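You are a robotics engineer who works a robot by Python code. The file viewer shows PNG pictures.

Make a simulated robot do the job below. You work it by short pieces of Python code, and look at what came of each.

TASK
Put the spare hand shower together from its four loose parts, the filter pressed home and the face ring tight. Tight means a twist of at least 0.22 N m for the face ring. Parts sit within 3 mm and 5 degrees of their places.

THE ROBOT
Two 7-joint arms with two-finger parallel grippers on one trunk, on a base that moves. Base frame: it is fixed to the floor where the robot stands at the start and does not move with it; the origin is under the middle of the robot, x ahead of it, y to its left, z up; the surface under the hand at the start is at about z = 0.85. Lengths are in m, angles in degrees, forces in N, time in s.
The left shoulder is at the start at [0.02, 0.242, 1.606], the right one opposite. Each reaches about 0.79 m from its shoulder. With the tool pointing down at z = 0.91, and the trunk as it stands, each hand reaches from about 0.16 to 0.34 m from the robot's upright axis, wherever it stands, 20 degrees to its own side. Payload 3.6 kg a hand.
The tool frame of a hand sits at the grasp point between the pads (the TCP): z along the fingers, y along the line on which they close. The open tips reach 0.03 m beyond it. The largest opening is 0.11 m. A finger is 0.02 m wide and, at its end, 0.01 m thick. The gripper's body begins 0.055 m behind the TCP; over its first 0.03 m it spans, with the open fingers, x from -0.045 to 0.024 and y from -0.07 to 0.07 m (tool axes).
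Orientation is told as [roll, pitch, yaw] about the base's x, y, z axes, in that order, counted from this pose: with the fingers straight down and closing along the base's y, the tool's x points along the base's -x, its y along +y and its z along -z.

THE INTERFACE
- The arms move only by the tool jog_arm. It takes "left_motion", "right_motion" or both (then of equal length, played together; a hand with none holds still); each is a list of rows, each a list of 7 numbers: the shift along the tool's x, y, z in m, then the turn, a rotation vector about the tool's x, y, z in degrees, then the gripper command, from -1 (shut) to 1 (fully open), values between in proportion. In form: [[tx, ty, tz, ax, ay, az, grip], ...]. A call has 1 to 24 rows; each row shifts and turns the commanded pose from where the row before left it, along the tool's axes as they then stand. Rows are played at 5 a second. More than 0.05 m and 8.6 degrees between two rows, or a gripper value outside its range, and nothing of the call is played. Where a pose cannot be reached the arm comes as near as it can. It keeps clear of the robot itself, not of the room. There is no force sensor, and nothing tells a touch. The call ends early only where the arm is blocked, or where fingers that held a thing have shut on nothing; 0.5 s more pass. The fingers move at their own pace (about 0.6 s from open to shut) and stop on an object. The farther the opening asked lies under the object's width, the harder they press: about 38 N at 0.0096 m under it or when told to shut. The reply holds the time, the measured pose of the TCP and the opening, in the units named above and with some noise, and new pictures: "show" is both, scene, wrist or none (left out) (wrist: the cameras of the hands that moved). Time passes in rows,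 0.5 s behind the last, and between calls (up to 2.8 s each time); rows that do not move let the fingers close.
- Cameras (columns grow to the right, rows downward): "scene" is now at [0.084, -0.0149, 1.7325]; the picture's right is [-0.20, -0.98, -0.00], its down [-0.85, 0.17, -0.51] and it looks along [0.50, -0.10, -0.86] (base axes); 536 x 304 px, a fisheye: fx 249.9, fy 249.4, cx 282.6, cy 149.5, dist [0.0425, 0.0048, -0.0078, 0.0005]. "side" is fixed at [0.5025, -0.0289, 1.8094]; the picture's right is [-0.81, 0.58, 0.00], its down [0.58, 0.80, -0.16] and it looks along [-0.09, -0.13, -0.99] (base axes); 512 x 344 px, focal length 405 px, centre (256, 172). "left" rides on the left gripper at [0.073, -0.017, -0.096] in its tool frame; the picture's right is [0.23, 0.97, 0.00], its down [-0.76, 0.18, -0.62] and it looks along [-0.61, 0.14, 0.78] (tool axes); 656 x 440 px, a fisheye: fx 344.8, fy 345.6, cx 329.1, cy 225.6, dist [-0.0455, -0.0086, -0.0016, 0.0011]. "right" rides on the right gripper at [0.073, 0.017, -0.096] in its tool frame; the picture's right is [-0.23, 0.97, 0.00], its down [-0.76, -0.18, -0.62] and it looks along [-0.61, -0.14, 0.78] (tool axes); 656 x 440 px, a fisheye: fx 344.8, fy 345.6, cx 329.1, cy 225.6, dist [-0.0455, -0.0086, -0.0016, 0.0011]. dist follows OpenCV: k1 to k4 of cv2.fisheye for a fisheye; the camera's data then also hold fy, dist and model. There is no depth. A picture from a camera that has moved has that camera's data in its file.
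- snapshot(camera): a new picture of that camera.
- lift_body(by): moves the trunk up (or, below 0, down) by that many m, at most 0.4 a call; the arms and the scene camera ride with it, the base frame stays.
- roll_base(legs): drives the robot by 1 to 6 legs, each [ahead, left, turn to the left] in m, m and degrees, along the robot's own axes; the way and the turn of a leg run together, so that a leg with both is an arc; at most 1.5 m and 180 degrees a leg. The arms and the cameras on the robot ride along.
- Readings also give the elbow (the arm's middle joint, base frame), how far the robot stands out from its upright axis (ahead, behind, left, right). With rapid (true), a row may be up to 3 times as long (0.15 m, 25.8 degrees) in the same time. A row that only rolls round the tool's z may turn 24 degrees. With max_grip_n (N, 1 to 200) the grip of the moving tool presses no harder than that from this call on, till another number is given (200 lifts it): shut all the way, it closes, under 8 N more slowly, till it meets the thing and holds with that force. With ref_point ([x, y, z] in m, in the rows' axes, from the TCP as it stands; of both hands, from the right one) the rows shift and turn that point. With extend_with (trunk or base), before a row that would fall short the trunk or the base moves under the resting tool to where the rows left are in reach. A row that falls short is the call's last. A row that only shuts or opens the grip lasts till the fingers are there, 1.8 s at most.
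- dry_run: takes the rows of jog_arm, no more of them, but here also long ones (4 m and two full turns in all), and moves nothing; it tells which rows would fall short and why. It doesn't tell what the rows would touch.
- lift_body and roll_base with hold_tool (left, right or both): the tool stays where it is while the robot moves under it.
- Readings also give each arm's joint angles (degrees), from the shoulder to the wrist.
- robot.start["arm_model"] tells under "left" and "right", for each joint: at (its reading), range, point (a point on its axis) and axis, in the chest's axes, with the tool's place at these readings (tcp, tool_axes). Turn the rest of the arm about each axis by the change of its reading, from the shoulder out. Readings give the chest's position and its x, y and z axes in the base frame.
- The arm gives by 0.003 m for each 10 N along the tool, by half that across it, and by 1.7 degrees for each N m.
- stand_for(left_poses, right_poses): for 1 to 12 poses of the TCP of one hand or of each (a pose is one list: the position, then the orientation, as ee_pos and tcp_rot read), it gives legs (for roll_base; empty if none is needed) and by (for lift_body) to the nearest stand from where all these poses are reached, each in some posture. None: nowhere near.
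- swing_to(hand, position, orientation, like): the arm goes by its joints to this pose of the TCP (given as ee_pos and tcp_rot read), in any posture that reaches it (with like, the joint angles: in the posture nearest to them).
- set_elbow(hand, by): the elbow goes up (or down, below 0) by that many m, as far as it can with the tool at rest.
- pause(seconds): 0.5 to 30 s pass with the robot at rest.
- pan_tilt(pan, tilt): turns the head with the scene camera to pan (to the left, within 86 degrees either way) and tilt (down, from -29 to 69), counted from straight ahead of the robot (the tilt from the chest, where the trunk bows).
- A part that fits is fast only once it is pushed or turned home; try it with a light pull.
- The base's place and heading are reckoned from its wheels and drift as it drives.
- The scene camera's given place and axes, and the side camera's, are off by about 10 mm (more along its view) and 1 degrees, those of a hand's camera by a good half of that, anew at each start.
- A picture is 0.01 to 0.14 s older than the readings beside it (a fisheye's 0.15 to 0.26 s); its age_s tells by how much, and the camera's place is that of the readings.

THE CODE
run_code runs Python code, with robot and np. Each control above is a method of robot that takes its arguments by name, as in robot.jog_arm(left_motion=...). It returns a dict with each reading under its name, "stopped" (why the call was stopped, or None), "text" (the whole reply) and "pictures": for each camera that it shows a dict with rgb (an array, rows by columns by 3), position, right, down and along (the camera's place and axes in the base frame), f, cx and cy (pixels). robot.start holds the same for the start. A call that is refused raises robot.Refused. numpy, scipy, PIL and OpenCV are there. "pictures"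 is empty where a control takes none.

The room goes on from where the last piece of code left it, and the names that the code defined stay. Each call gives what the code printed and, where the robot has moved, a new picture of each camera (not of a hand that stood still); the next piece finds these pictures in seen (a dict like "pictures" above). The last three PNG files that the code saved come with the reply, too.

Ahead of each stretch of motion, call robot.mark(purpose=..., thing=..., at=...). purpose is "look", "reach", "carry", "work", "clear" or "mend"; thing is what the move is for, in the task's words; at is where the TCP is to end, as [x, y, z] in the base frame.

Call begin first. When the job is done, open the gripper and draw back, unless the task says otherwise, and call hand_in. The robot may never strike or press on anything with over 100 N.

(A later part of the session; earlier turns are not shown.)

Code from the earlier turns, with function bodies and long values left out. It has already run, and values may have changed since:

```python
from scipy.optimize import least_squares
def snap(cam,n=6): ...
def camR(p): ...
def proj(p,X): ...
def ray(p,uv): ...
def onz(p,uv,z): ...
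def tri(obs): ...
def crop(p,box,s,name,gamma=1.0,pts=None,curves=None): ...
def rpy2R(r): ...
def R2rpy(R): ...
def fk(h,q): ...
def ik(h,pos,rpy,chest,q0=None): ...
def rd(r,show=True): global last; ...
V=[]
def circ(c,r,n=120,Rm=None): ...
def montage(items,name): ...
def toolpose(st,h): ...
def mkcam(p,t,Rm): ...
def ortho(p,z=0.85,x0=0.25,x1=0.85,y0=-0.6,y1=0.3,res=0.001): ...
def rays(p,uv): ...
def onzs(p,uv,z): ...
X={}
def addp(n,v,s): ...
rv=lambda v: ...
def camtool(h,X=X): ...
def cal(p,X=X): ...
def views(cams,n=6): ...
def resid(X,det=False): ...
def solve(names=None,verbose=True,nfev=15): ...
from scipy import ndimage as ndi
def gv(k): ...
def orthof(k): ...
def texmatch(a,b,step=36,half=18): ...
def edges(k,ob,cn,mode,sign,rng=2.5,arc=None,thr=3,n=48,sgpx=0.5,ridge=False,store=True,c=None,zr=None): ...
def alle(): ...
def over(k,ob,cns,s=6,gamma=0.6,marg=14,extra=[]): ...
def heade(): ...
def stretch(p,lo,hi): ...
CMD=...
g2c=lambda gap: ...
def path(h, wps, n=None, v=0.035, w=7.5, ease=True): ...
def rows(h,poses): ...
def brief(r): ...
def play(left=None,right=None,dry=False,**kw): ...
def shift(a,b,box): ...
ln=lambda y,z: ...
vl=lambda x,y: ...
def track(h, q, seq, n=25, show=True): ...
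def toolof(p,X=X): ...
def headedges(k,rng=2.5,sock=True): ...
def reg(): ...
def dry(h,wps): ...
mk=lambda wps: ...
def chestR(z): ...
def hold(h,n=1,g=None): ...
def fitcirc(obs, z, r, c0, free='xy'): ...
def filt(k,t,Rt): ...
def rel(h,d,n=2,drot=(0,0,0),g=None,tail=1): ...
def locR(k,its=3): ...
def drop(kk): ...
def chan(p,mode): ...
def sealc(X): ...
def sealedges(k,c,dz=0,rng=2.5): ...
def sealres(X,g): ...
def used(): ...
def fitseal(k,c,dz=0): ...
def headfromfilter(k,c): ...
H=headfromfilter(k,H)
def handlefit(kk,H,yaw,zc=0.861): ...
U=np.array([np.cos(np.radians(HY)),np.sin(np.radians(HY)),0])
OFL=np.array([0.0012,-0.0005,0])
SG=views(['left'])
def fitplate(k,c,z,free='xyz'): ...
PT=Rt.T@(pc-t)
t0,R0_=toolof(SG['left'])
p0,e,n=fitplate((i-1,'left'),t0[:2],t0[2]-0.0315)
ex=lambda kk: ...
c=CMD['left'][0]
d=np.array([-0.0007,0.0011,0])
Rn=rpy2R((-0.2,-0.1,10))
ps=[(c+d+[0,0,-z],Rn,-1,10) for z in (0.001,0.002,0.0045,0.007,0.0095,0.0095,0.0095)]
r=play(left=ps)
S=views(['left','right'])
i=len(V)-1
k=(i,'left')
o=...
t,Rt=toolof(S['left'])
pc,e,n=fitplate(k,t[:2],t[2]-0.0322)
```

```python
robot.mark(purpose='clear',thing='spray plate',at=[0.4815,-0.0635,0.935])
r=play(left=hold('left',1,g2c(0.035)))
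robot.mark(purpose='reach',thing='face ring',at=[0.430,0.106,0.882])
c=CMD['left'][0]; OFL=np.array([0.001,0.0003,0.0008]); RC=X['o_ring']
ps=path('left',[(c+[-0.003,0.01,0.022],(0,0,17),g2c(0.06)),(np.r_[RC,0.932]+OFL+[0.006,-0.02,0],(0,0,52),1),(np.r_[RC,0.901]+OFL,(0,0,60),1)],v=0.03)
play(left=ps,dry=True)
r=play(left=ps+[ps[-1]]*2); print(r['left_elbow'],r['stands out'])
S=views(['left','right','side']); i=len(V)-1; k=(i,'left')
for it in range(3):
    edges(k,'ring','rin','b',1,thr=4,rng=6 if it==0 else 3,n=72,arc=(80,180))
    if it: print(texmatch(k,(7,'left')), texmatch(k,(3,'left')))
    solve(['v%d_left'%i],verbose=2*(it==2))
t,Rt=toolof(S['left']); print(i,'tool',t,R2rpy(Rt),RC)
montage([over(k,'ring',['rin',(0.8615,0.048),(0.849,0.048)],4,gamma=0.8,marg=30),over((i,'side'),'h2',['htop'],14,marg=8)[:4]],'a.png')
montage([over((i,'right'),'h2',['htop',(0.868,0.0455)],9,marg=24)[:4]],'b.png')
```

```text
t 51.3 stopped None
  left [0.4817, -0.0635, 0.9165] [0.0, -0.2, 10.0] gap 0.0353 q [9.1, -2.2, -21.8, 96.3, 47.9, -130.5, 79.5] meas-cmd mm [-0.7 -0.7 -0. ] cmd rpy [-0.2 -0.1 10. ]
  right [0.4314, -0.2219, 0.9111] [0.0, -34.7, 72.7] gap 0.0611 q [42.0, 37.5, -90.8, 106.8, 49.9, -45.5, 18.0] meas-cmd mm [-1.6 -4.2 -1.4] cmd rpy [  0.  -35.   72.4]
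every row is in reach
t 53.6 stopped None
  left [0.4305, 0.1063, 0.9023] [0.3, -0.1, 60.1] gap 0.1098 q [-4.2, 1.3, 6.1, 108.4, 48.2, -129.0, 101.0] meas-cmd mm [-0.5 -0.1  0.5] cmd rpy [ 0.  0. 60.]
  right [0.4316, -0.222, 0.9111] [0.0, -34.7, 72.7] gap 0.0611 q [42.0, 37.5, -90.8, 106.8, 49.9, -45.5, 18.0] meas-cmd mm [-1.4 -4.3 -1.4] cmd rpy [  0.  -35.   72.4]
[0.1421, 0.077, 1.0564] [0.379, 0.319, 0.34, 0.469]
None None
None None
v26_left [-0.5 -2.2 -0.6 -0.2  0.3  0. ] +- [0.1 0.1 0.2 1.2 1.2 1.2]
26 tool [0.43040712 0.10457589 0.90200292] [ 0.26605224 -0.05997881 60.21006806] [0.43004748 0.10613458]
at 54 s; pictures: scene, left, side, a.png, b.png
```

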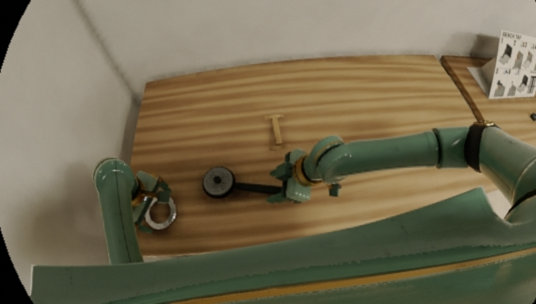

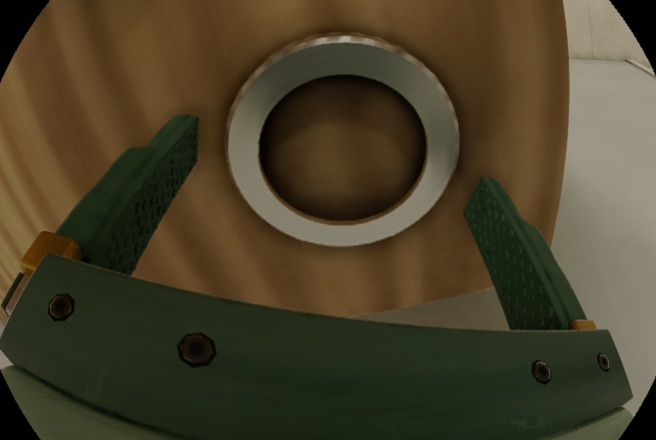

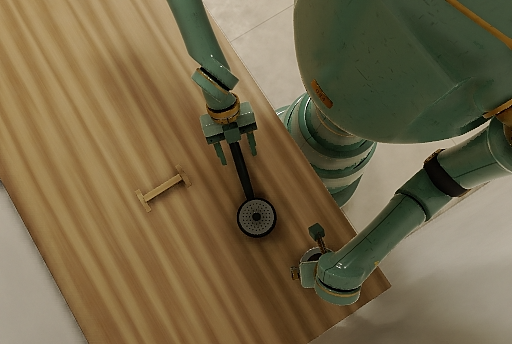

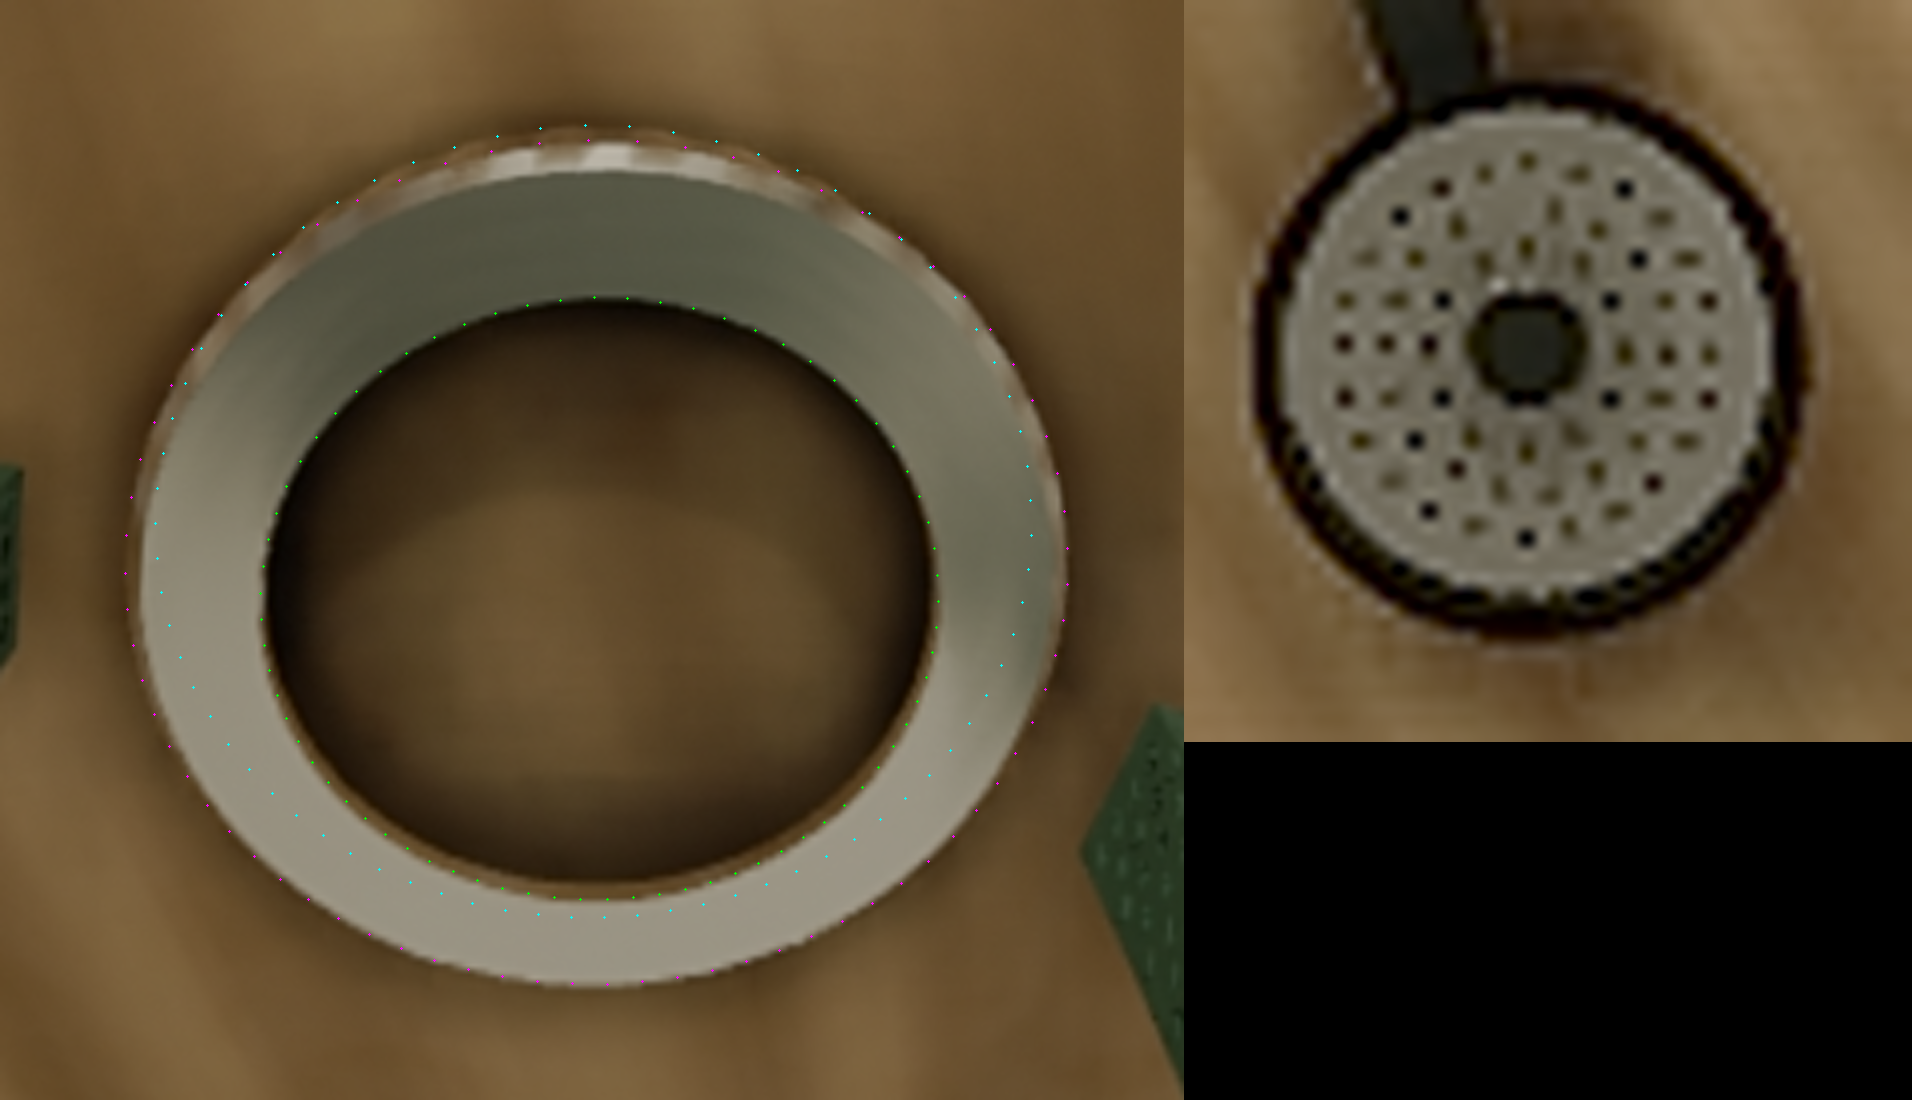

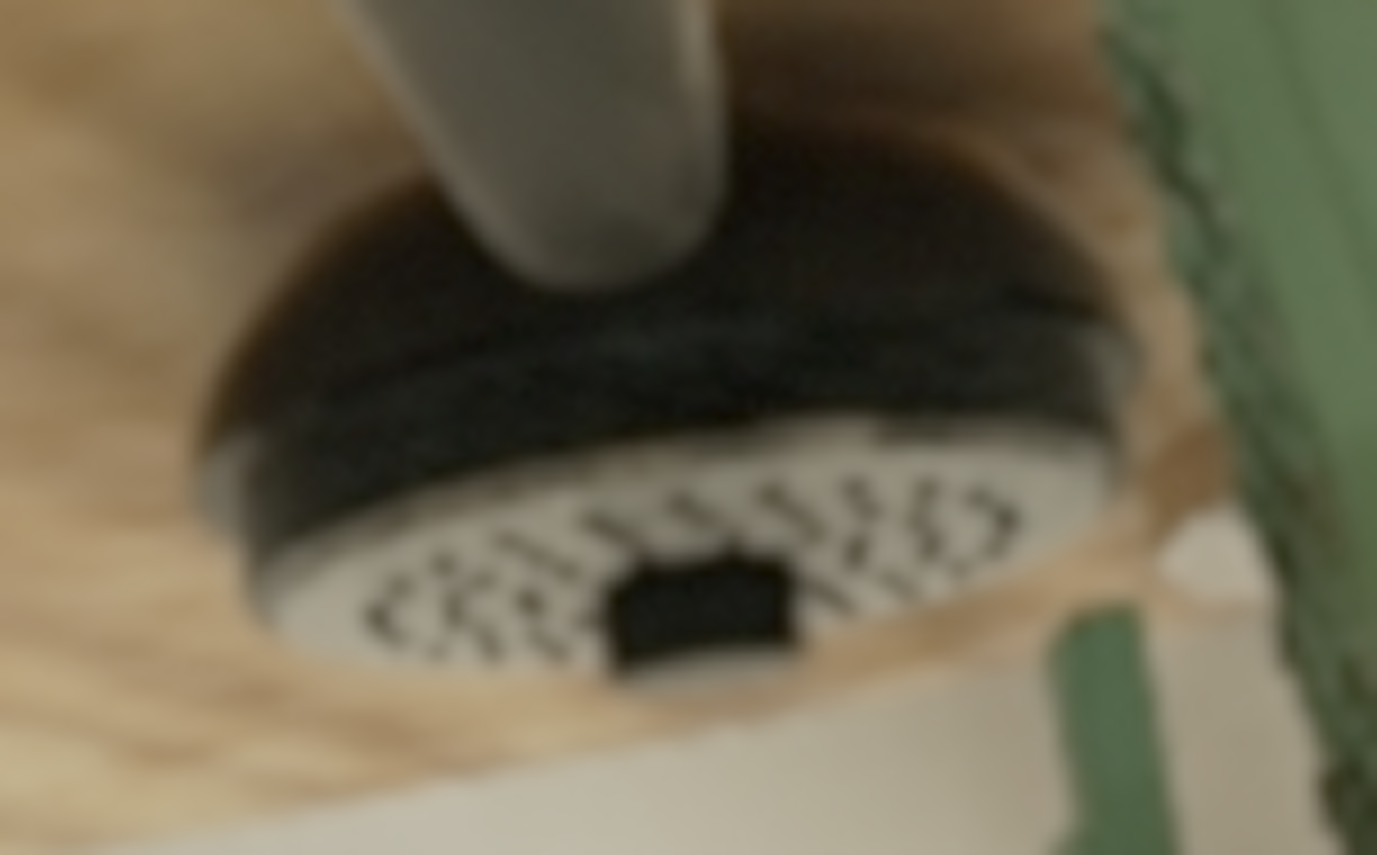

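```python
print('side shift head',shift(V[21]['side'],S['side'],(225,128,252,190)),'stand',shift(V[21]['side'],S['side'],(130,160,195,215)))
print('right shift head',shift(V[25]['right'],S['right'],(305,200,400,240)),'handle end',shift(V[25]['right'],S['right'],(265,25,345,110)),'stand',shift(V[25]['right'],S['right'],(25,150,155,240)))
print('22->25 handle end',shift(V[22]['right'],V[25]['right'],(265,25,345,110)))
print(fitplate((i,'side'),H+[0.003,-0.003],0.8844,'xy'), headfromfilter((21,'side'),H))
montage([(V[25]['right'],(240,20,440,280),4,0.7),(S['right'],(240,20,440,280),4,0.7)],'a.png')
montage([(V[21]['side'],(215,120,295,250),8,0.7),(S['side'],(215,120,295,250),8,0.7)],'b.png')
for p in ps[:4]: print((p[0]-c).round(4),p[2],p[3])
```

```text
Traceback (most recent call last):
  File "code48", line 2, in <module>
    print('side shift head',shift(V[21]['side'],S['side'],(225,128,252,190)),'stand',shift(V[21]['side'],S['side'],(130,160,195,215)))
                            ~~~~~^^^^^^^^^^^^^^^^^^^^^^^^^^^^^^^^^^^^^^^^^^^
  File "code21", line 4, in shift
    W=np.float32([[1,0,x0],[0,1,y0]]); cc,W=cv2.findTransformECC(A[y0:y1,x0:x1].copy(),B,W,cv2.MOTION_TRANSLATION,(3,100,1e-6),None,3)
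                                            ~~~~~~~~~~~~~~~~~~~~^^^^^^^^^^^^^^^^^^^^^^^^^^^^^^^^^^^^^^^^^^^^^^^^^^^^^^^^^^^^^^^^^^^^^^
cv2.error: OpenCV(4.12.0) /io/opencv/modules/video/src/ecc.cpp:589: error: (-7:Iterations do not converge) The algorithm stopped before its convergence. The correlation is going to be minimized. Images may be uncorrelated or non-overlapped in function 'findTransformECC'
at 54 s; pictures: none, as the robot has not moved
```

```python
_shift=shift
def shift(*a):
    try: return _shift(*a)
    except Exception: return None
print('side stand',shift(V[21]['side'],S['side'],(130,160,195,215)))
print('right shift head',shift(V[25]['right'],S['right'],(305,200,400,240)),'handle end',shift(V[25]['right'],S['right'],(265,25,345,110)),'stand',shift(V[25]['right'],S['right'],(25,150,155,240)))
print('22->25 handle end',shift(V[22]['right'],V[25]['right'],(265,25,345,110)))
print(fitplate((i,'side'),H+[0.003,-0.003],0.8844,'xy'), headfromfilter((21,'side'),H))
montage([(V[25]['right'],(240,20,440,280),4,0.7),(S['right'],(240,20,440,280),4,0.7)],'a.png')
montage([(V[21]['side'],(215,120,295,250),8,0.7),(S['side'],(215,120,295,250),8,0.7)],'b.png')
for p in ps[:4]: print((p[0]-c).round(4),p[2],p[3])
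```

```text
side stand (array([ 0.01, -0.18]), 0.952)
right shift head (array([-5.62, -1.54]), 0.977) handle end (array([-13.14,  -9.3 ]), 0.985) stand (array([-0.22,  0.01]), 0.999)
22->25 handle end (array([-0.66, -0.38]), 0.998)
Traceback (most recent call last):
  File "code30", line 16, in fitcirc
    s=least_squares(f,np.r_[c0,z,r],loss='soft_l1',x_scale=0.001); return s.x,np.sqrt(np.mean(s.fun**2))
  File "code30", line 15, in f
    return np.concatenate([(np.linalg.norm(onzs(p,uv,zz)[:,:2]-v[:2],axis=1)-rr)/sg for p,uv,sg in obs]+[[(v[2]-z)*10,(v[3]-r)*10]])
                                           ~~~~^^^^^^^^^
  File "code12", line 13, in onzs
    d=rays(p,uv); return p['position']+d*((z-p['position'][2])/d[:,2])[:,None]
  File "code12", line 4, in rays
    uv=np.atleast_2d(np.array(uv,float)); fy=p.get('fy',p['f']); x=(uv[:,0]-p['cx'])/p['f']; y=(uv[:,1]-p['cy'])/fy
                                                                    ~~^^^^^
IndexError: index 0 is out of bounds for axis 1 with size 0
at 54 s; pictures: none, as the robot has not moved
```

```python
try: print(fitplate((i,'side'),H+[0.003,-0.003],0.8844,'xy'))
except Exception as e: print(e)
montage([(V[25]['right'],(240,20,440,280),4,0.7),(S['right'],(240,20,440,280),4,0.7)],'a.png')
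montage([(V[22]['left'],(215,120,295,250),1,0.7),(V[6]['side'],(215,120,295,250),8,0.7),(S['side'],(215,120,295,250),8,0.7)][1:],'b.png')
for p in ps[:4]: print((p[0]-c).round(4),p[2],p[3])
```

```text
(array([ 0.48304337, -0.07114051,  0.8844    ]), np.float64(0.3163630885086947), 72)
[-0.0012  0.004   0.0134] -0.12327782914789151 13.314067691730981
[-0.005   0.0166  0.022 ] 0.20532536400569162 19.84748645708477
[-0.0116  0.0384  0.0217] 0.4517113575873542 26.356189198098185
[-0.0202  0.0666  0.0211] 0.6671285498786559 32.831923845943194
at 54 s; pictures: a.png, b.png
```

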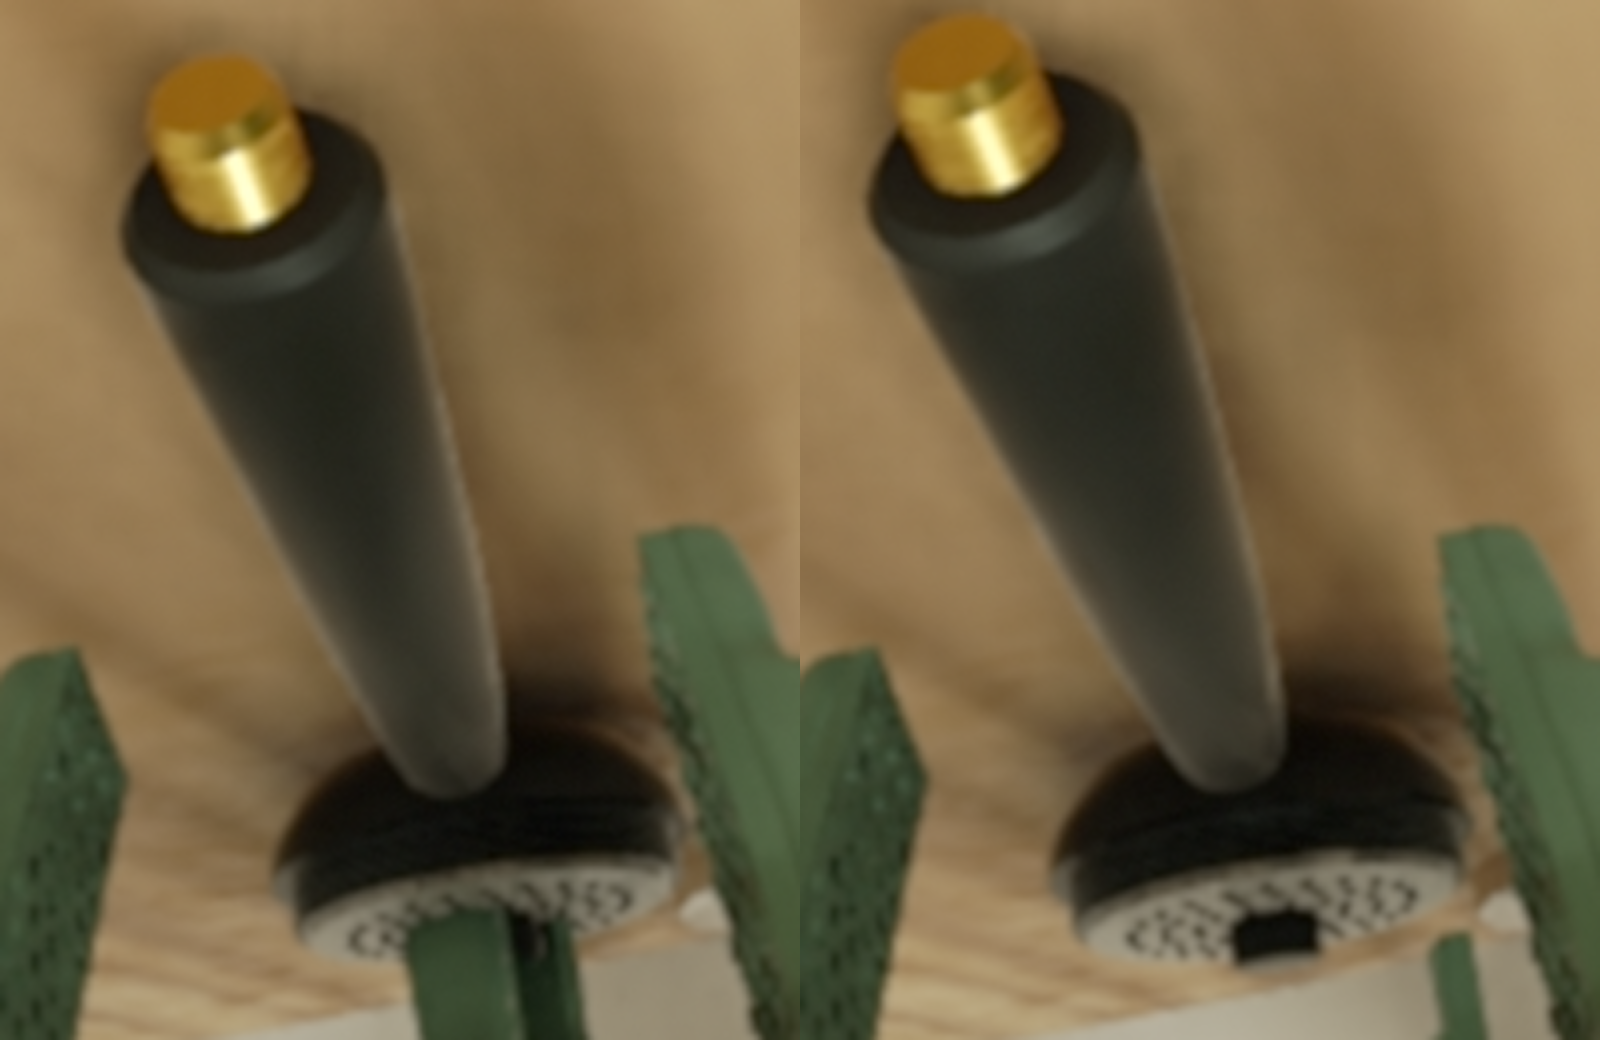

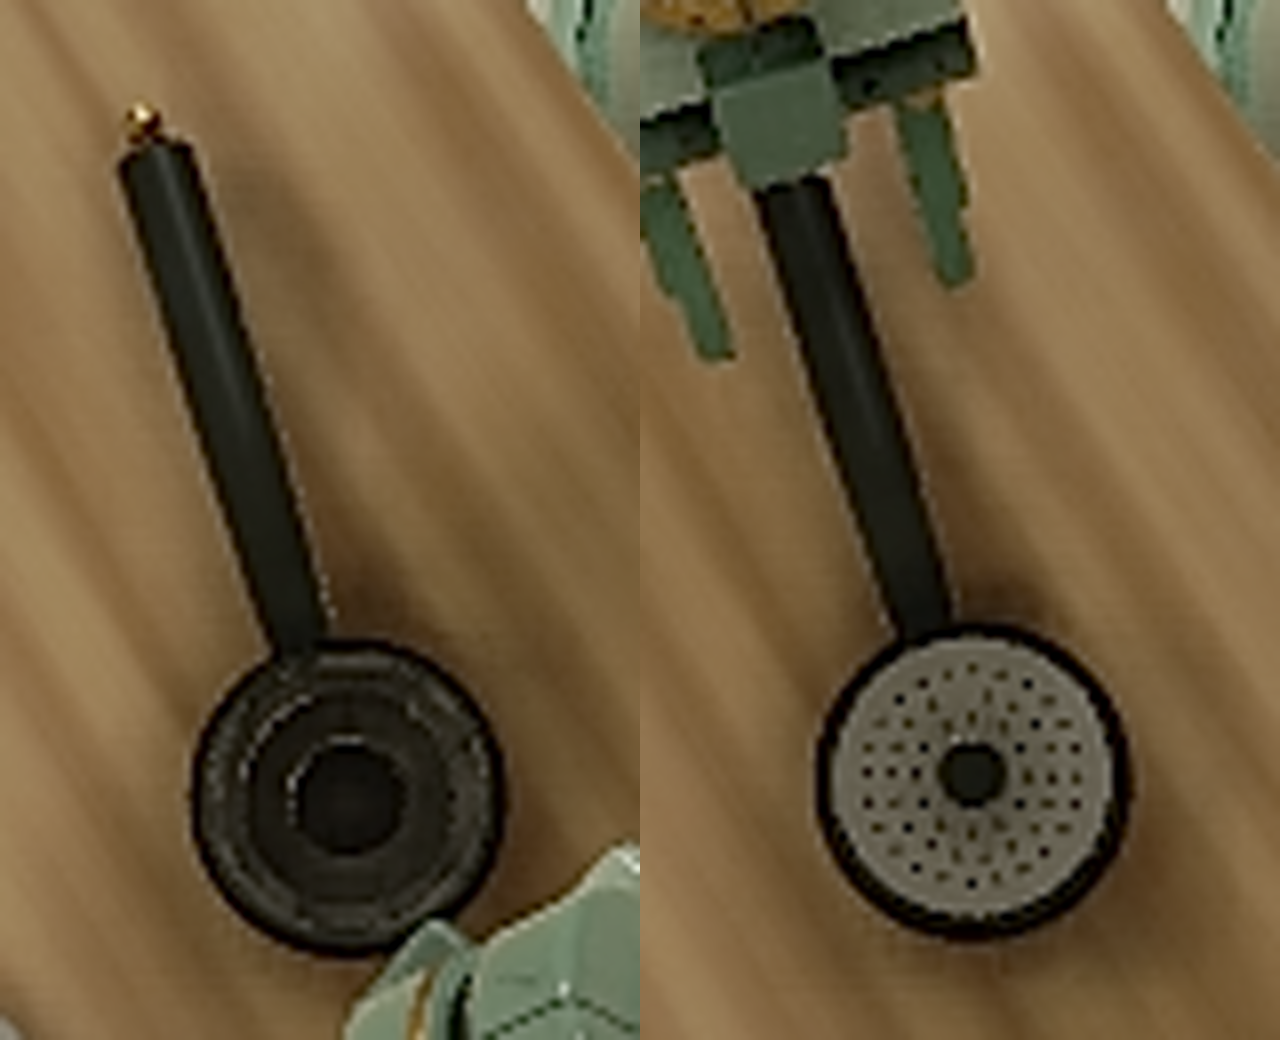

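```python
H2=np.array([0.4830,-0.0705]); X['o_h2']=H2
kr=(i,'right'); handlefit(kr,H2,72.4); t,Rt=toolof(S['right']); print(t,R2rpy(Rt))
p=gv(kr); N=np.array([-U[1],U[0],0])
cs=[proj(p,np.array([np.r_[H2,0.861]-d*U+s*0.0115*N for d in np.arange(0.05,0.2,0.004)])) for s in(-1,0,1)]+[proj(p,circ(np.r_[H2,0.8844],0.0391,72))]
crop(p,(240,20,440,280),4,'a.png',0.7,curves=cs)
```

```text
(26, 'right')
[[ 0.07 -0.05 21.7  -0.93  0.3  -0.21]
 [ 0.09  0.2  24.4  -0.93  0.3  -0.21]
 [ 0.11  0.2  24.4  -0.93  0.3  -0.21]
 [ 0.13 -0.15 23.9  -0.93  0.3  -0.21]
 [ 0.15  0.1  24.2  -0.93  0.3  -0.21]
 [ 0.17  0.4  24.4  -0.93  0.3  -0.21]]
[ 0.43274463 -0.22015383  0.91156416] [  0.06518329 -34.91070323  72.58574279]
at 54 s; pictures: a.png
```

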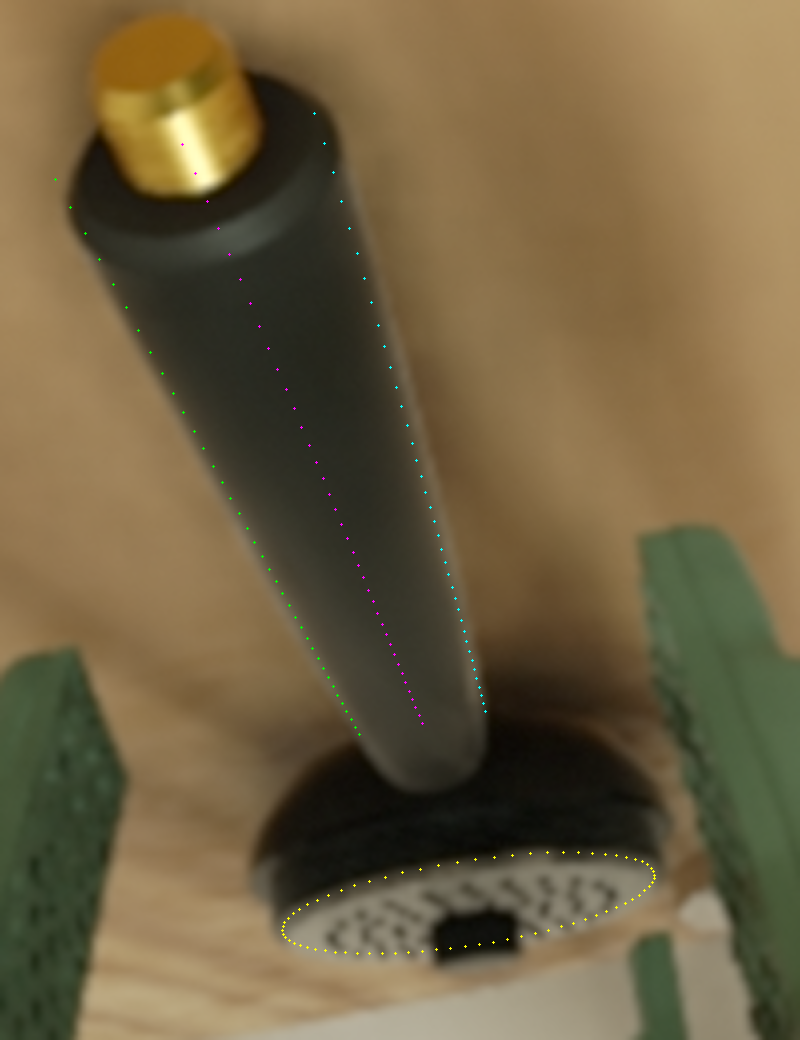

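```python
robot.mark(purpose='reach',thing='face ring',at=[0.430,0.106,0.8835])
pl=rel('left',(-0.0004,0.0011,-0.0185),n=4,drot=(-0.2,0,0),tail=1); pl+=[pl[-1][:2]+(-1,pl[-1][3])]
pr=rel('right',(0.0003,-0.0076,-0.028),n=4,g=g2c(0.042),tail=1); pr+=[pr[-1][:2]+(-1,pr[-1][3])]
r=play(pl,pr,max_grip_n=18)
SG=views(['left','right','side']); i=len(V)-1; k=(i,'left')
def fitring(k,c,z,free='xyz',sign=1,mode='b',thr=3,arc=(75,180)):
    for it in range(3):
        uv,sg=edges(k,'ring','rin',mode,sign,n=96,thr=thr,rng=5 if it==0 else 2.5,store=False,c=c,zr=(z,0.0336),arc=arc)
        fc,e=fitcirc([(gv(k),uv,sg)],z,0.0336,c,free); c=fc[:2]; z=fc[2]
    return fc[:3],e,len(uv)
t,Rt=toolof(SG['left']); rc,e,n=fitring(k,t[:2],0.8635); RT=Rt.T@(rc-t); print(i,'tool',t,'ring',rc,e,n,'in tool',RT)
print(fitplate((i,'side'),H2,0.8844,'xy'))
p=gv((i,'right')); crop(p,(290,200,450,330),7,'a.png',0.7,curves=[proj(p,circ(np.r_[H2,0.8844],0.0391,72))])
```

```text
t 56.4 stopped None
  left [0.4299, 0.1086, 0.8838] [0.1, -0.2, 60.1] gap 0.0956 q [-5.0, 3.3, 4.6, 105.1, 45.8, -121.9, 98.5] meas-cmd mm [-0.7  1.1  0.5] cmd rpy [-0.2  0.  60. ]
  right [0.4318, -0.2281, 0.8823] [0.3, -34.9, 72.4] gap 0.0245 q [40.2, 36.7, -91.6, 101.4, 48.6, -40.1, 14.2] meas-cmd mm [-1.5 -2.8 -2.2] cmd rpy [  0.  -35.   72.4]
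27 tool [0.42962707 0.10873161 0.88325803] ring [0.42948065 0.10859177 0.86444231] 0.878927814325493 56 in tool [0.00027433 0.0000737  0.01881467]
(array([ 0.48291992, -0.07105707,  0.8844    ]), np.float64(0.36976033019111887), 72)
at 56 s; pictures: scene, right, left, side, a.png
```

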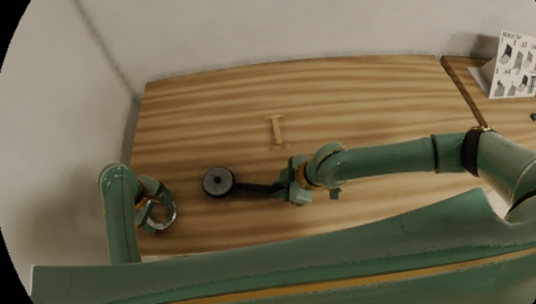

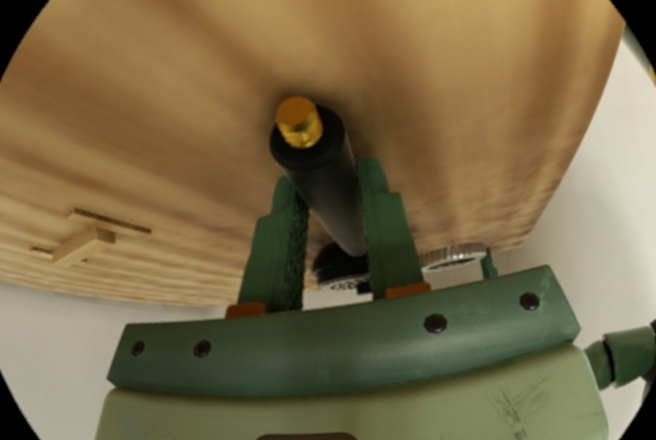

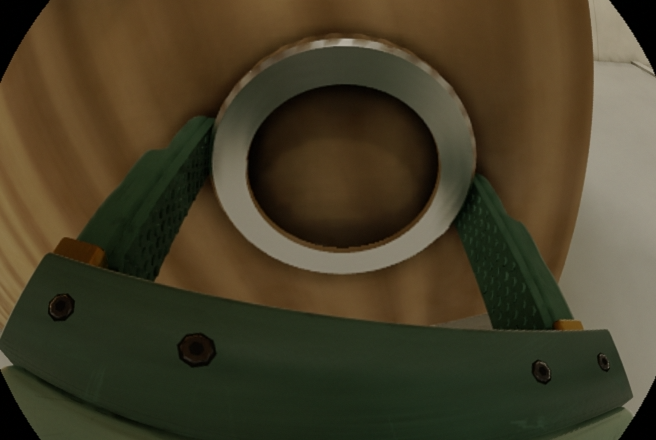

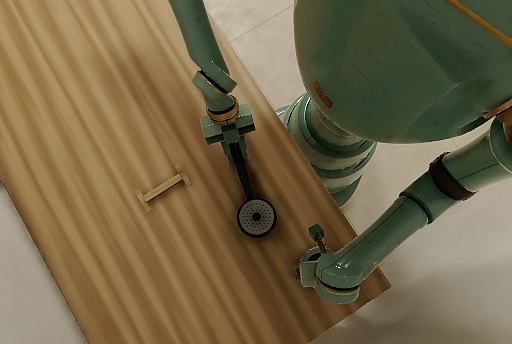

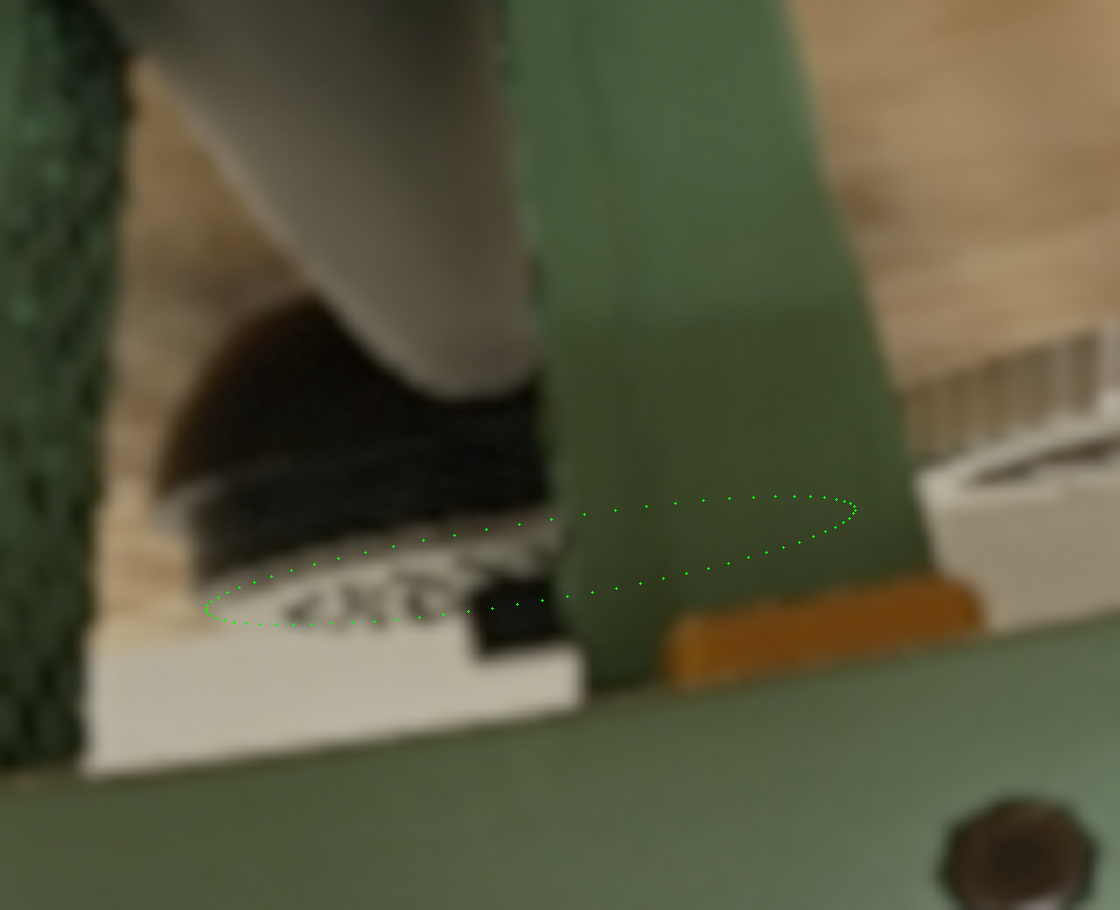

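```python
robot.mark(purpose='carry',thing='face ring',at=[0.483,-0.0705,0.912])
c=CMD['left'][0]; OFL=np.array([0.0008,0.0008,0.001])
ps=path('left',[(c+[0.001,-0.004,0.035],(0,0,64),None),((0.447,0.05,0.95),(0,0,71),None),(np.r_[H2,0.947]+OFL+[-0.002,0.007,0],(0,0,83),None),(np.r_[H2,0.926]+OFL,(0,0,85),None)],v=0.028)
play(left=ps,dry=True)
r=play(left=ps+[ps[-1]]*2); print(r['text'])
S=views(['left','right']); i=len(V)-1; k=(i,'left')
t,Rt=toolof(S['left']); print(i,t,R2rpy(Rt))
exr=lambda kk:[proj(gv(kk),circ(t+Rt@(RT+[0,0,d]),r_,72,Rt)) for d,r_ in ((0,0.0336),(0.0152,0.0478))]
montage([over(k,'h2',[(0.8844,0.0391),(0.8844,0.0095),(0.8935,0.0093),(0.868,0.0455)],4,marg=40,extra=exr(k)),over((i,'right'),'h2',[(0.8844,0.0391)],5,marg=30,extra=exr((i,'right')))],'a.png')
```

```text
every row is in reach
t 59.6 stopped None
  left [0.4834, -0.0687, 0.9275] [-0.1, -0.2, 85.0] gap 0.0956 q [9.2, -4.7, -20.5, 97.2, 47.6, -133.9, 155.1] meas-cmd mm [-0.4  1.   0.5] cmd rpy [ 0.  0. 85.]
  right [0.4319, -0.2283, 0.8823] [0.3, -34.9, 72.3] gap 0.0245 q [40.2, 36.7, -91.6, 101.5, 48.6, -40.2, 14.2] meas-cmd mm [-1.4 -3.  -2.2] cmd rpy [  0.  -35.   72.4]
time_s: 59.6
left_ee_pos: [0.4834, -0.0687, 0.9275]
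left_tcp_rot: [-0.1, -0.2, 85.0]
left_finger_gap: 0.0956
left_joint angles: [9.2, -4.7, -20.5, 97.2, 47.6, -133.9, 155.1]
left_elbow: [0.2168, 0.0301, 1.0667]
right_ee_pos: [0.4319, -0.2283, 0.8823]
right_tcp_rot: [0.3, -34.9, 72.3]
right_finger_gap: 0.0245
right_joint angles: [40.2, 36.7, -91.6, 101.5, 48.6, -40.2, 14.2]
right_elbow: [0.315, -0.5798, 1.1599]
left joints allow a turn about the tool's z of: [350.0, 0.0]
trunk travel left (down, up): [-0.486, 0.278]
robot x, y, heading: [0.1141, -0.1704, -0.1]
stands out: [0.429, 0.319, 0.299, 0.468]
chest position: [0.1296, -0.1751, 1.3721]
chest axes: [[0.9995, -0.0007, -0.0328], [0.0007, 1.0, 0.0001], [0.0328, -0.0001, 0.9995]]
head pan, tilt: [-11.4, 59.6]
28 [ 0.48296046 -0.06869445  0.92706855] [-0.0707502  -0.23635699 84.93309888]
at 60 s; pictures: scene, left, side, a.png
```

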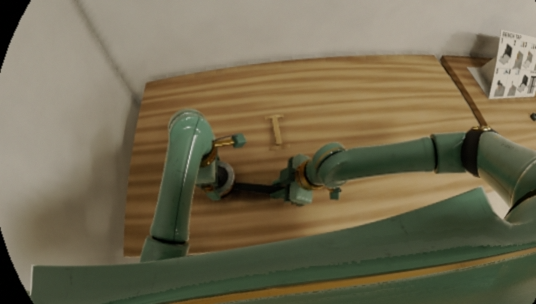

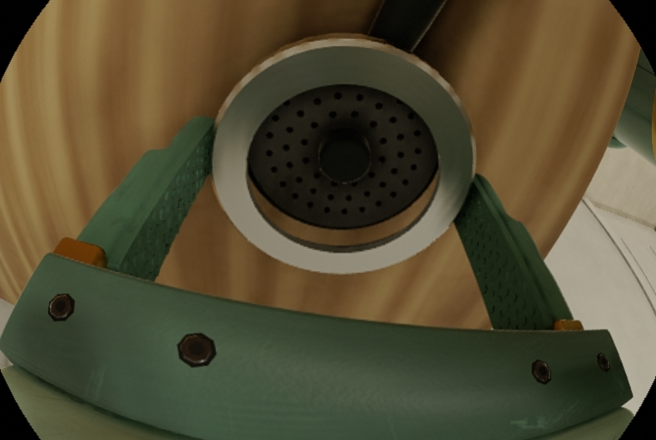

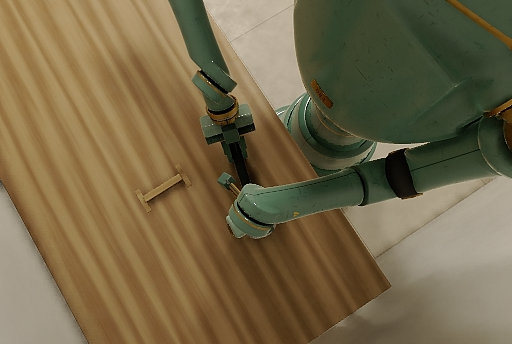

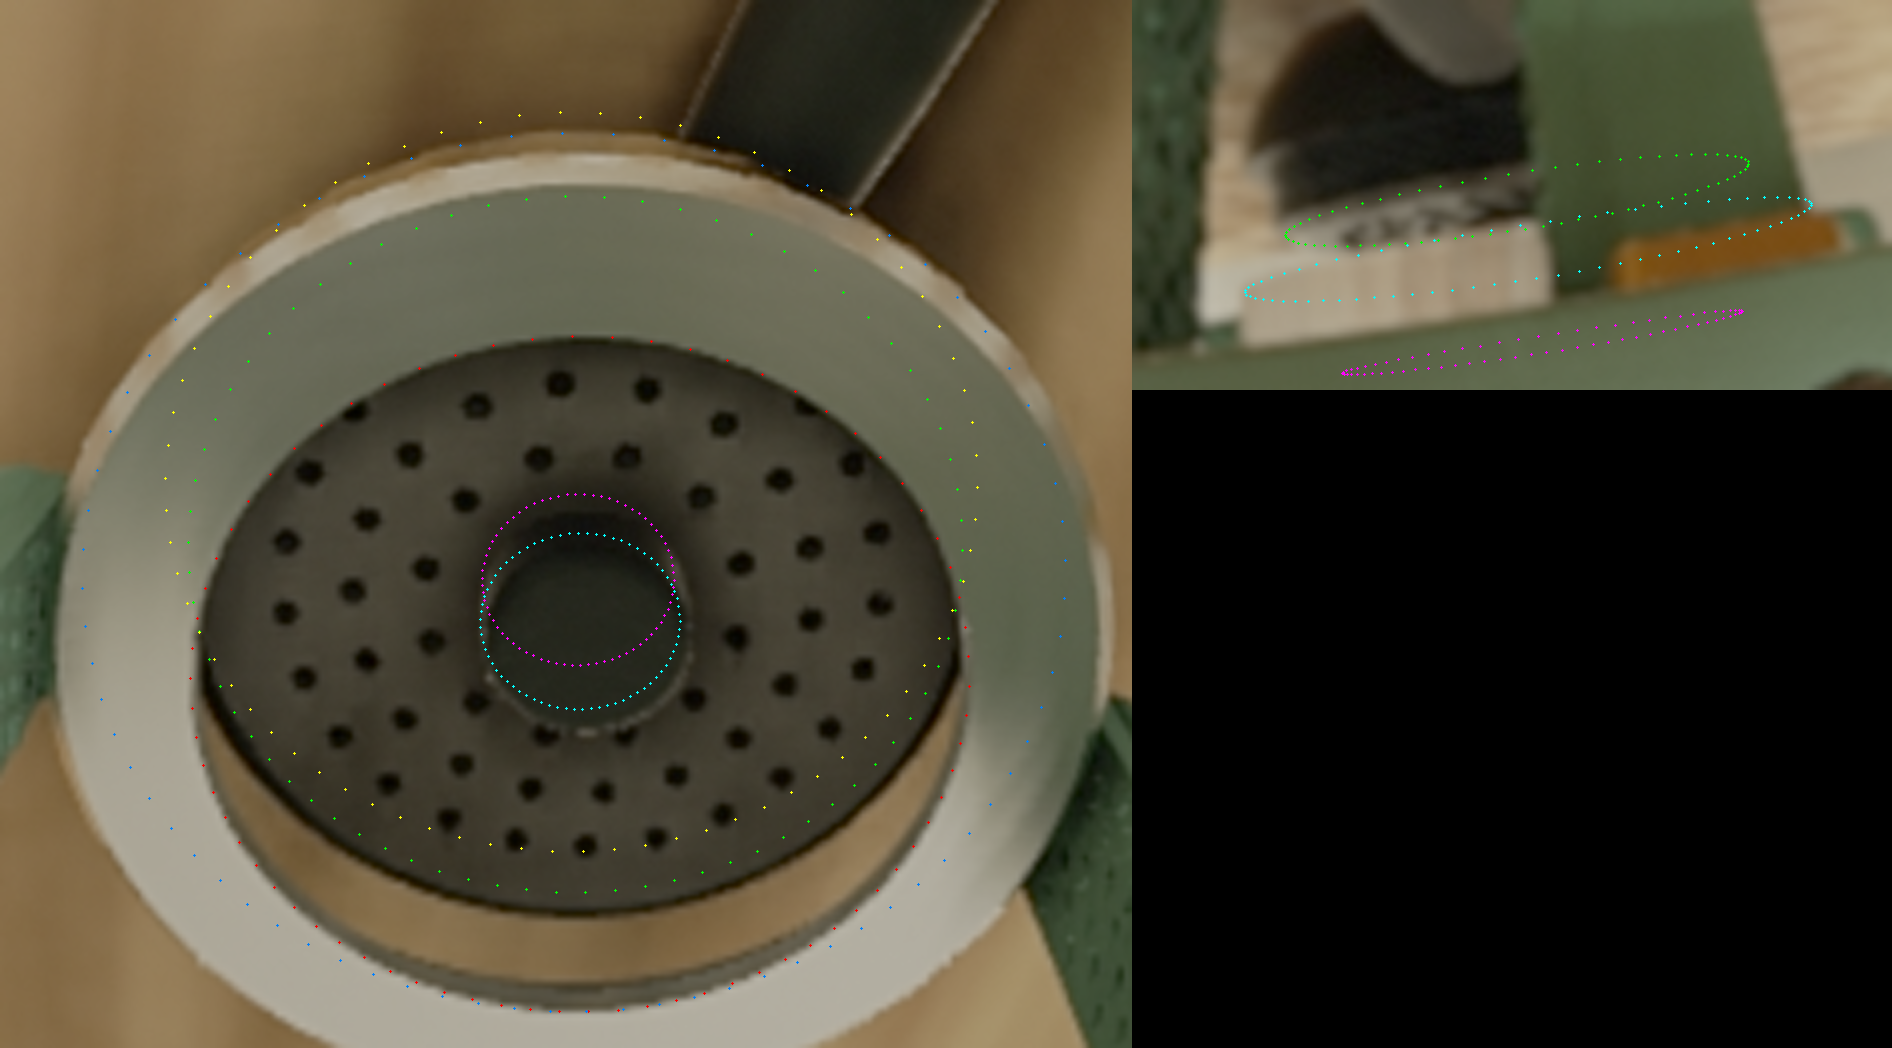

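```python
def blobs(k,c,z,rmax=0.033):
    p=gv(k); I=np.log(p['rgbf'].mean(2)+4); D=ndi.gaussian_filter(I,4.5)-ndi.gaussian_filter(I,2.0)
    mx=(D==ndi.maximum_filter(D,7))&(D>0.2); vv,uu=np.nonzero(mx); out=[]
    for u,v in zip(uu,vv):
        if not(8<u<640 and 8<v<430): continue
        a=np.linspace(0,2*np.pi,24,endpoint=False); rg=ndi.map_coordinates(I,[v+6.5*np.sin(a),u+6.5*np.cos(a)],order=1)
        if rg.max()-rg.min()>0.45: continue
        du=(D[v,u+1]-D[v,u-1])/2/(2*D[v,u]-D[v,u+1]-D[v,u-1]); dv=(D[v+1,u]-D[v-1,u])/2/(2*D[v,u]-D[v+1,u]-D[v-1,u]); out.append((u+du,v+dv))
    out=np.array(out); d=onzs(p,out,z)[:,:2]-c; r=np.linalg.norm(d,axis=1); m=(r<rmax)&(r>0.0125)
    return out[m],r[m],np.degrees(np.arctan2(d[m,1],d[m,0]))
uv,rr,aa=blobs((22,'left'),X['o_plate'],0.8547); o=np.argsort(rr); print(np.c_[rr[o]*1000,aa[o]].round(1).T)
uv,rr,aa=blobs(k,H2+[0,0.003],0.885); o=np.argsort(rr); print(np.c_[rr[o]*1000,aa[o]].round(1).T)
```

```text
[[  16.    16.    16.    16.1   16.1   16.3   22.7   22.7   22.7   22.7   22.7   22.8   22.8   22.8   22.9   23.    23.    23.1   23.1   23.1   23.1   23.2
    29.3   29.7   29.7   29.7   29.7   29.7   29.8   29.9   29.9   30.    30.    30.    30.    30.1   30.1   30.1   30.1   30.2]
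 [-121.7 -151.1  178.9   90.7  120.2  149.5  -50.8  -30.5  -10.4    9.6  -71.    50.   -91.1   30.2   70.2 -151.3   90.1  109.9  169.1 -171.2  129.7  149.4
    14.1  -15.4   -0.3  -61.   -30.6  -45.7  -75.9   59.9   74.9   89.9 -151.1  104.8 -166.   134.6  119.8  179.1  149.4  164.2]]
[[  15.3   17.3   21.6   21.7   21.8   21.8   22.1   22.1   22.5   22.7   23.    23.1   23.5   24.    24.4   24.5   28.6   28.6   28.7   28.7   28.9   29.
    29.1   29.3   29.6   29.8   30.2   30.5   30.8   31.    31.3]
 [ -10.4 -153.3   43.6   65.1   22.3   86.4    1.1  106.9  -19.2  127.7  -39.5  147.8  167.5 -173.3 -153.9 -135.2   38.6   54.3   22.8   70.1   85.8    7.4
   101.2   -8.4  116.6  132.   147.   161.8  176.5 -169.3 -154.4]]
at 60 s; pictures: none, as the robot has not moved
```

```python
NR=np.array([0.016,0.0229,0.0299]); NS=np.array([30,20,15])
def platepose(k,c,z=0.885,tilt=True):
    p=gv(k); uv,rr,aa=blobs(k,c,z)
    for it in range(2):
        ri=np.abs(rr[:,None]-NR).argmin(1)
        c=least_squares(lambda v:np.linalg.norm(onzs(p,uv,z)[:,:2]-v,axis=1)-NR[ri],c,x_scale=0.001,gtol=1e-14).x
        d=onzs(p,uv,z)[:,:2]-c; rr=np.linalg.norm(d,axis=1); aa=np.degrees(np.arctan2(d[:,1],d[:,0]))
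    ph=np.arange(0,60,0.2); ph=ph[np.argmax([np.cos(2*np.pi*(aa-q)/NS[ri]).sum() for q in ph])]
    an=np.radians(np.round((aa-ph)/NS[ri])*NS[ri]+ph); M=np.c_[NR[ri]*np.cos(an),NR[ri]*np.sin(an),0*an]
    f=lambda v:np.r_[(proj(p,M@rv(v[3:]).T+v[:3])-uv).ravel(),v[3:5]*(1 if tilt else 1e4)]
    s=least_squares(f,np.r_[c,z,0,0,0],loss='soft_l1',f_scale=0.3,x_scale=0.001)
    return s.x[:3],np.degrees(s.x[3:])+[0,0,ph],np.sqrt(np.mean(s.fun**2)).round(2),len(uv)
print(platepose((22,'left'),X['o_plate'],0.855),X['o_plate'])
print(platepose((25,'left'),H),H)
pp=platepose(k,H2+[0,0.003]); print(pp); print(platepose(k,H2+[0,0.003],tilt=False))
rc,e,n=fitring(k,t[:2],t[2]-0.019); print('ring',rc,e,n,Rt.T@(rc-t),'tool',t)
```

```text
(array([ 0.63780521, -0.0589646 ,  0.85449484]), array([-0.20773798, -0.1919163 , 29.38984303]), np.float64(0.17), 40) [ 0.63795071 -0.05904502]
(array([ 0.48169415, -0.06372582,  0.88477149]), array([ 0.19364052, -0.37050145, 24.10584989]), np.float64(0.15), 21) [ 0.48193403 -0.06339853]
(array([ 0.4821742 , -0.06890837,  0.88549186]), array([ 0.33938807,  0.12229227, 24.23116526]), np.float64(0.12), 31)
(array([ 0.48217375, -0.06895288,  0.88563636]), array([ 0.0000201 ,  0.00000522, 24.20272229]), np.float64(0.13), 31)
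ring [ 0.48288779 -0.06884576  0.90814251] 0.9415864195876007 55 [0.00023521 0.0000824  0.01892514] tool [ 0.48296046 -0.06869445  0.92706855]
at 60 s; pictures: none, as the robot has not moved
```

```python
c=CMD['left'][0]; d=np.array([-0.0007,0.0002,0]); Rn=rpy2R((0.1,0.2,85))
ps=[(c+d+[0,0,-z],Rn,-1,85) for z in (0.002,0.005,0.008,0.0105,0.0125,0.014,0.014,0.014)]
r=play(left=ps)
HC=np.array([0.4822,-0.0689])
def status(name='a.png'):
    global S,HC
    S=views(['left','right']); i=len(V)-1; k=(i,'left'); t,Rt=toolof(S['left'])
    print(i,'tool',t.round(4),R2rpy(Rt).round(2))
    try:
        pp=platepose(k,HC); HC=pp[0][:2]; print('plate',pp,'in tool',(Rt.T@(pp[0]-t)*1000).round(2))
        rc,e,n=fitring(k,t[:2],t[2]-0.019,sign=0,mode='g',thr=2); print('ring',rc.round(4),round(e,2),n,'in tool',(Rt.T@(rc-t)*1000).round(2),'ring-plate',((rc-pp[0])*1000).round(2))
    except Exception as e: print('fit failed',e)
    montage([(S['left'],(190,10,500,300),3.4,0.7),(S['right'],(295,225,395,315),8,0.7)],name)
status()
```

```text
t 61.3 stopped None
  left [0.4828, -0.069, 0.9124] [0.0, -0.2, 84.9] gap 0.0956 q [9.4, -3.3, -21.7, 94.9, 46.3, -129.6, 153.6] meas-cmd mm [-0.3  0.5 -0.6] cmd rpy [ 0.1  0.2 85. ]
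  right [0.4318, -0.2282, 0.8823] [0.2, -34.9, 72.3] gap 0.0245 q [40.2, 36.7, -91.6, 101.5, 48.6, -40.2, 14.3] meas-cmd mm [-1.5 -2.9 -2.2] cmd rpy [  0.  -35.   72.4]
29 tool [ 0.4827 -0.0678  0.913 ] [-0.08 -0.25 84.93]
plate (array([ 0.48243275, -0.06853956,  0.88454392]), array([ 0.25466572,  0.11025928, 24.17593692]), np.float64(0.14), 25) in tool [ 0.84  0.28 28.45]
ring [ 0.4827 -0.068   0.8941] 0.89 56 in tool [ 0.24  0.06 18.92] ring-plate [0.26 0.54 9.52]
at 61 s; pictures: scene, left, side, a.png
```

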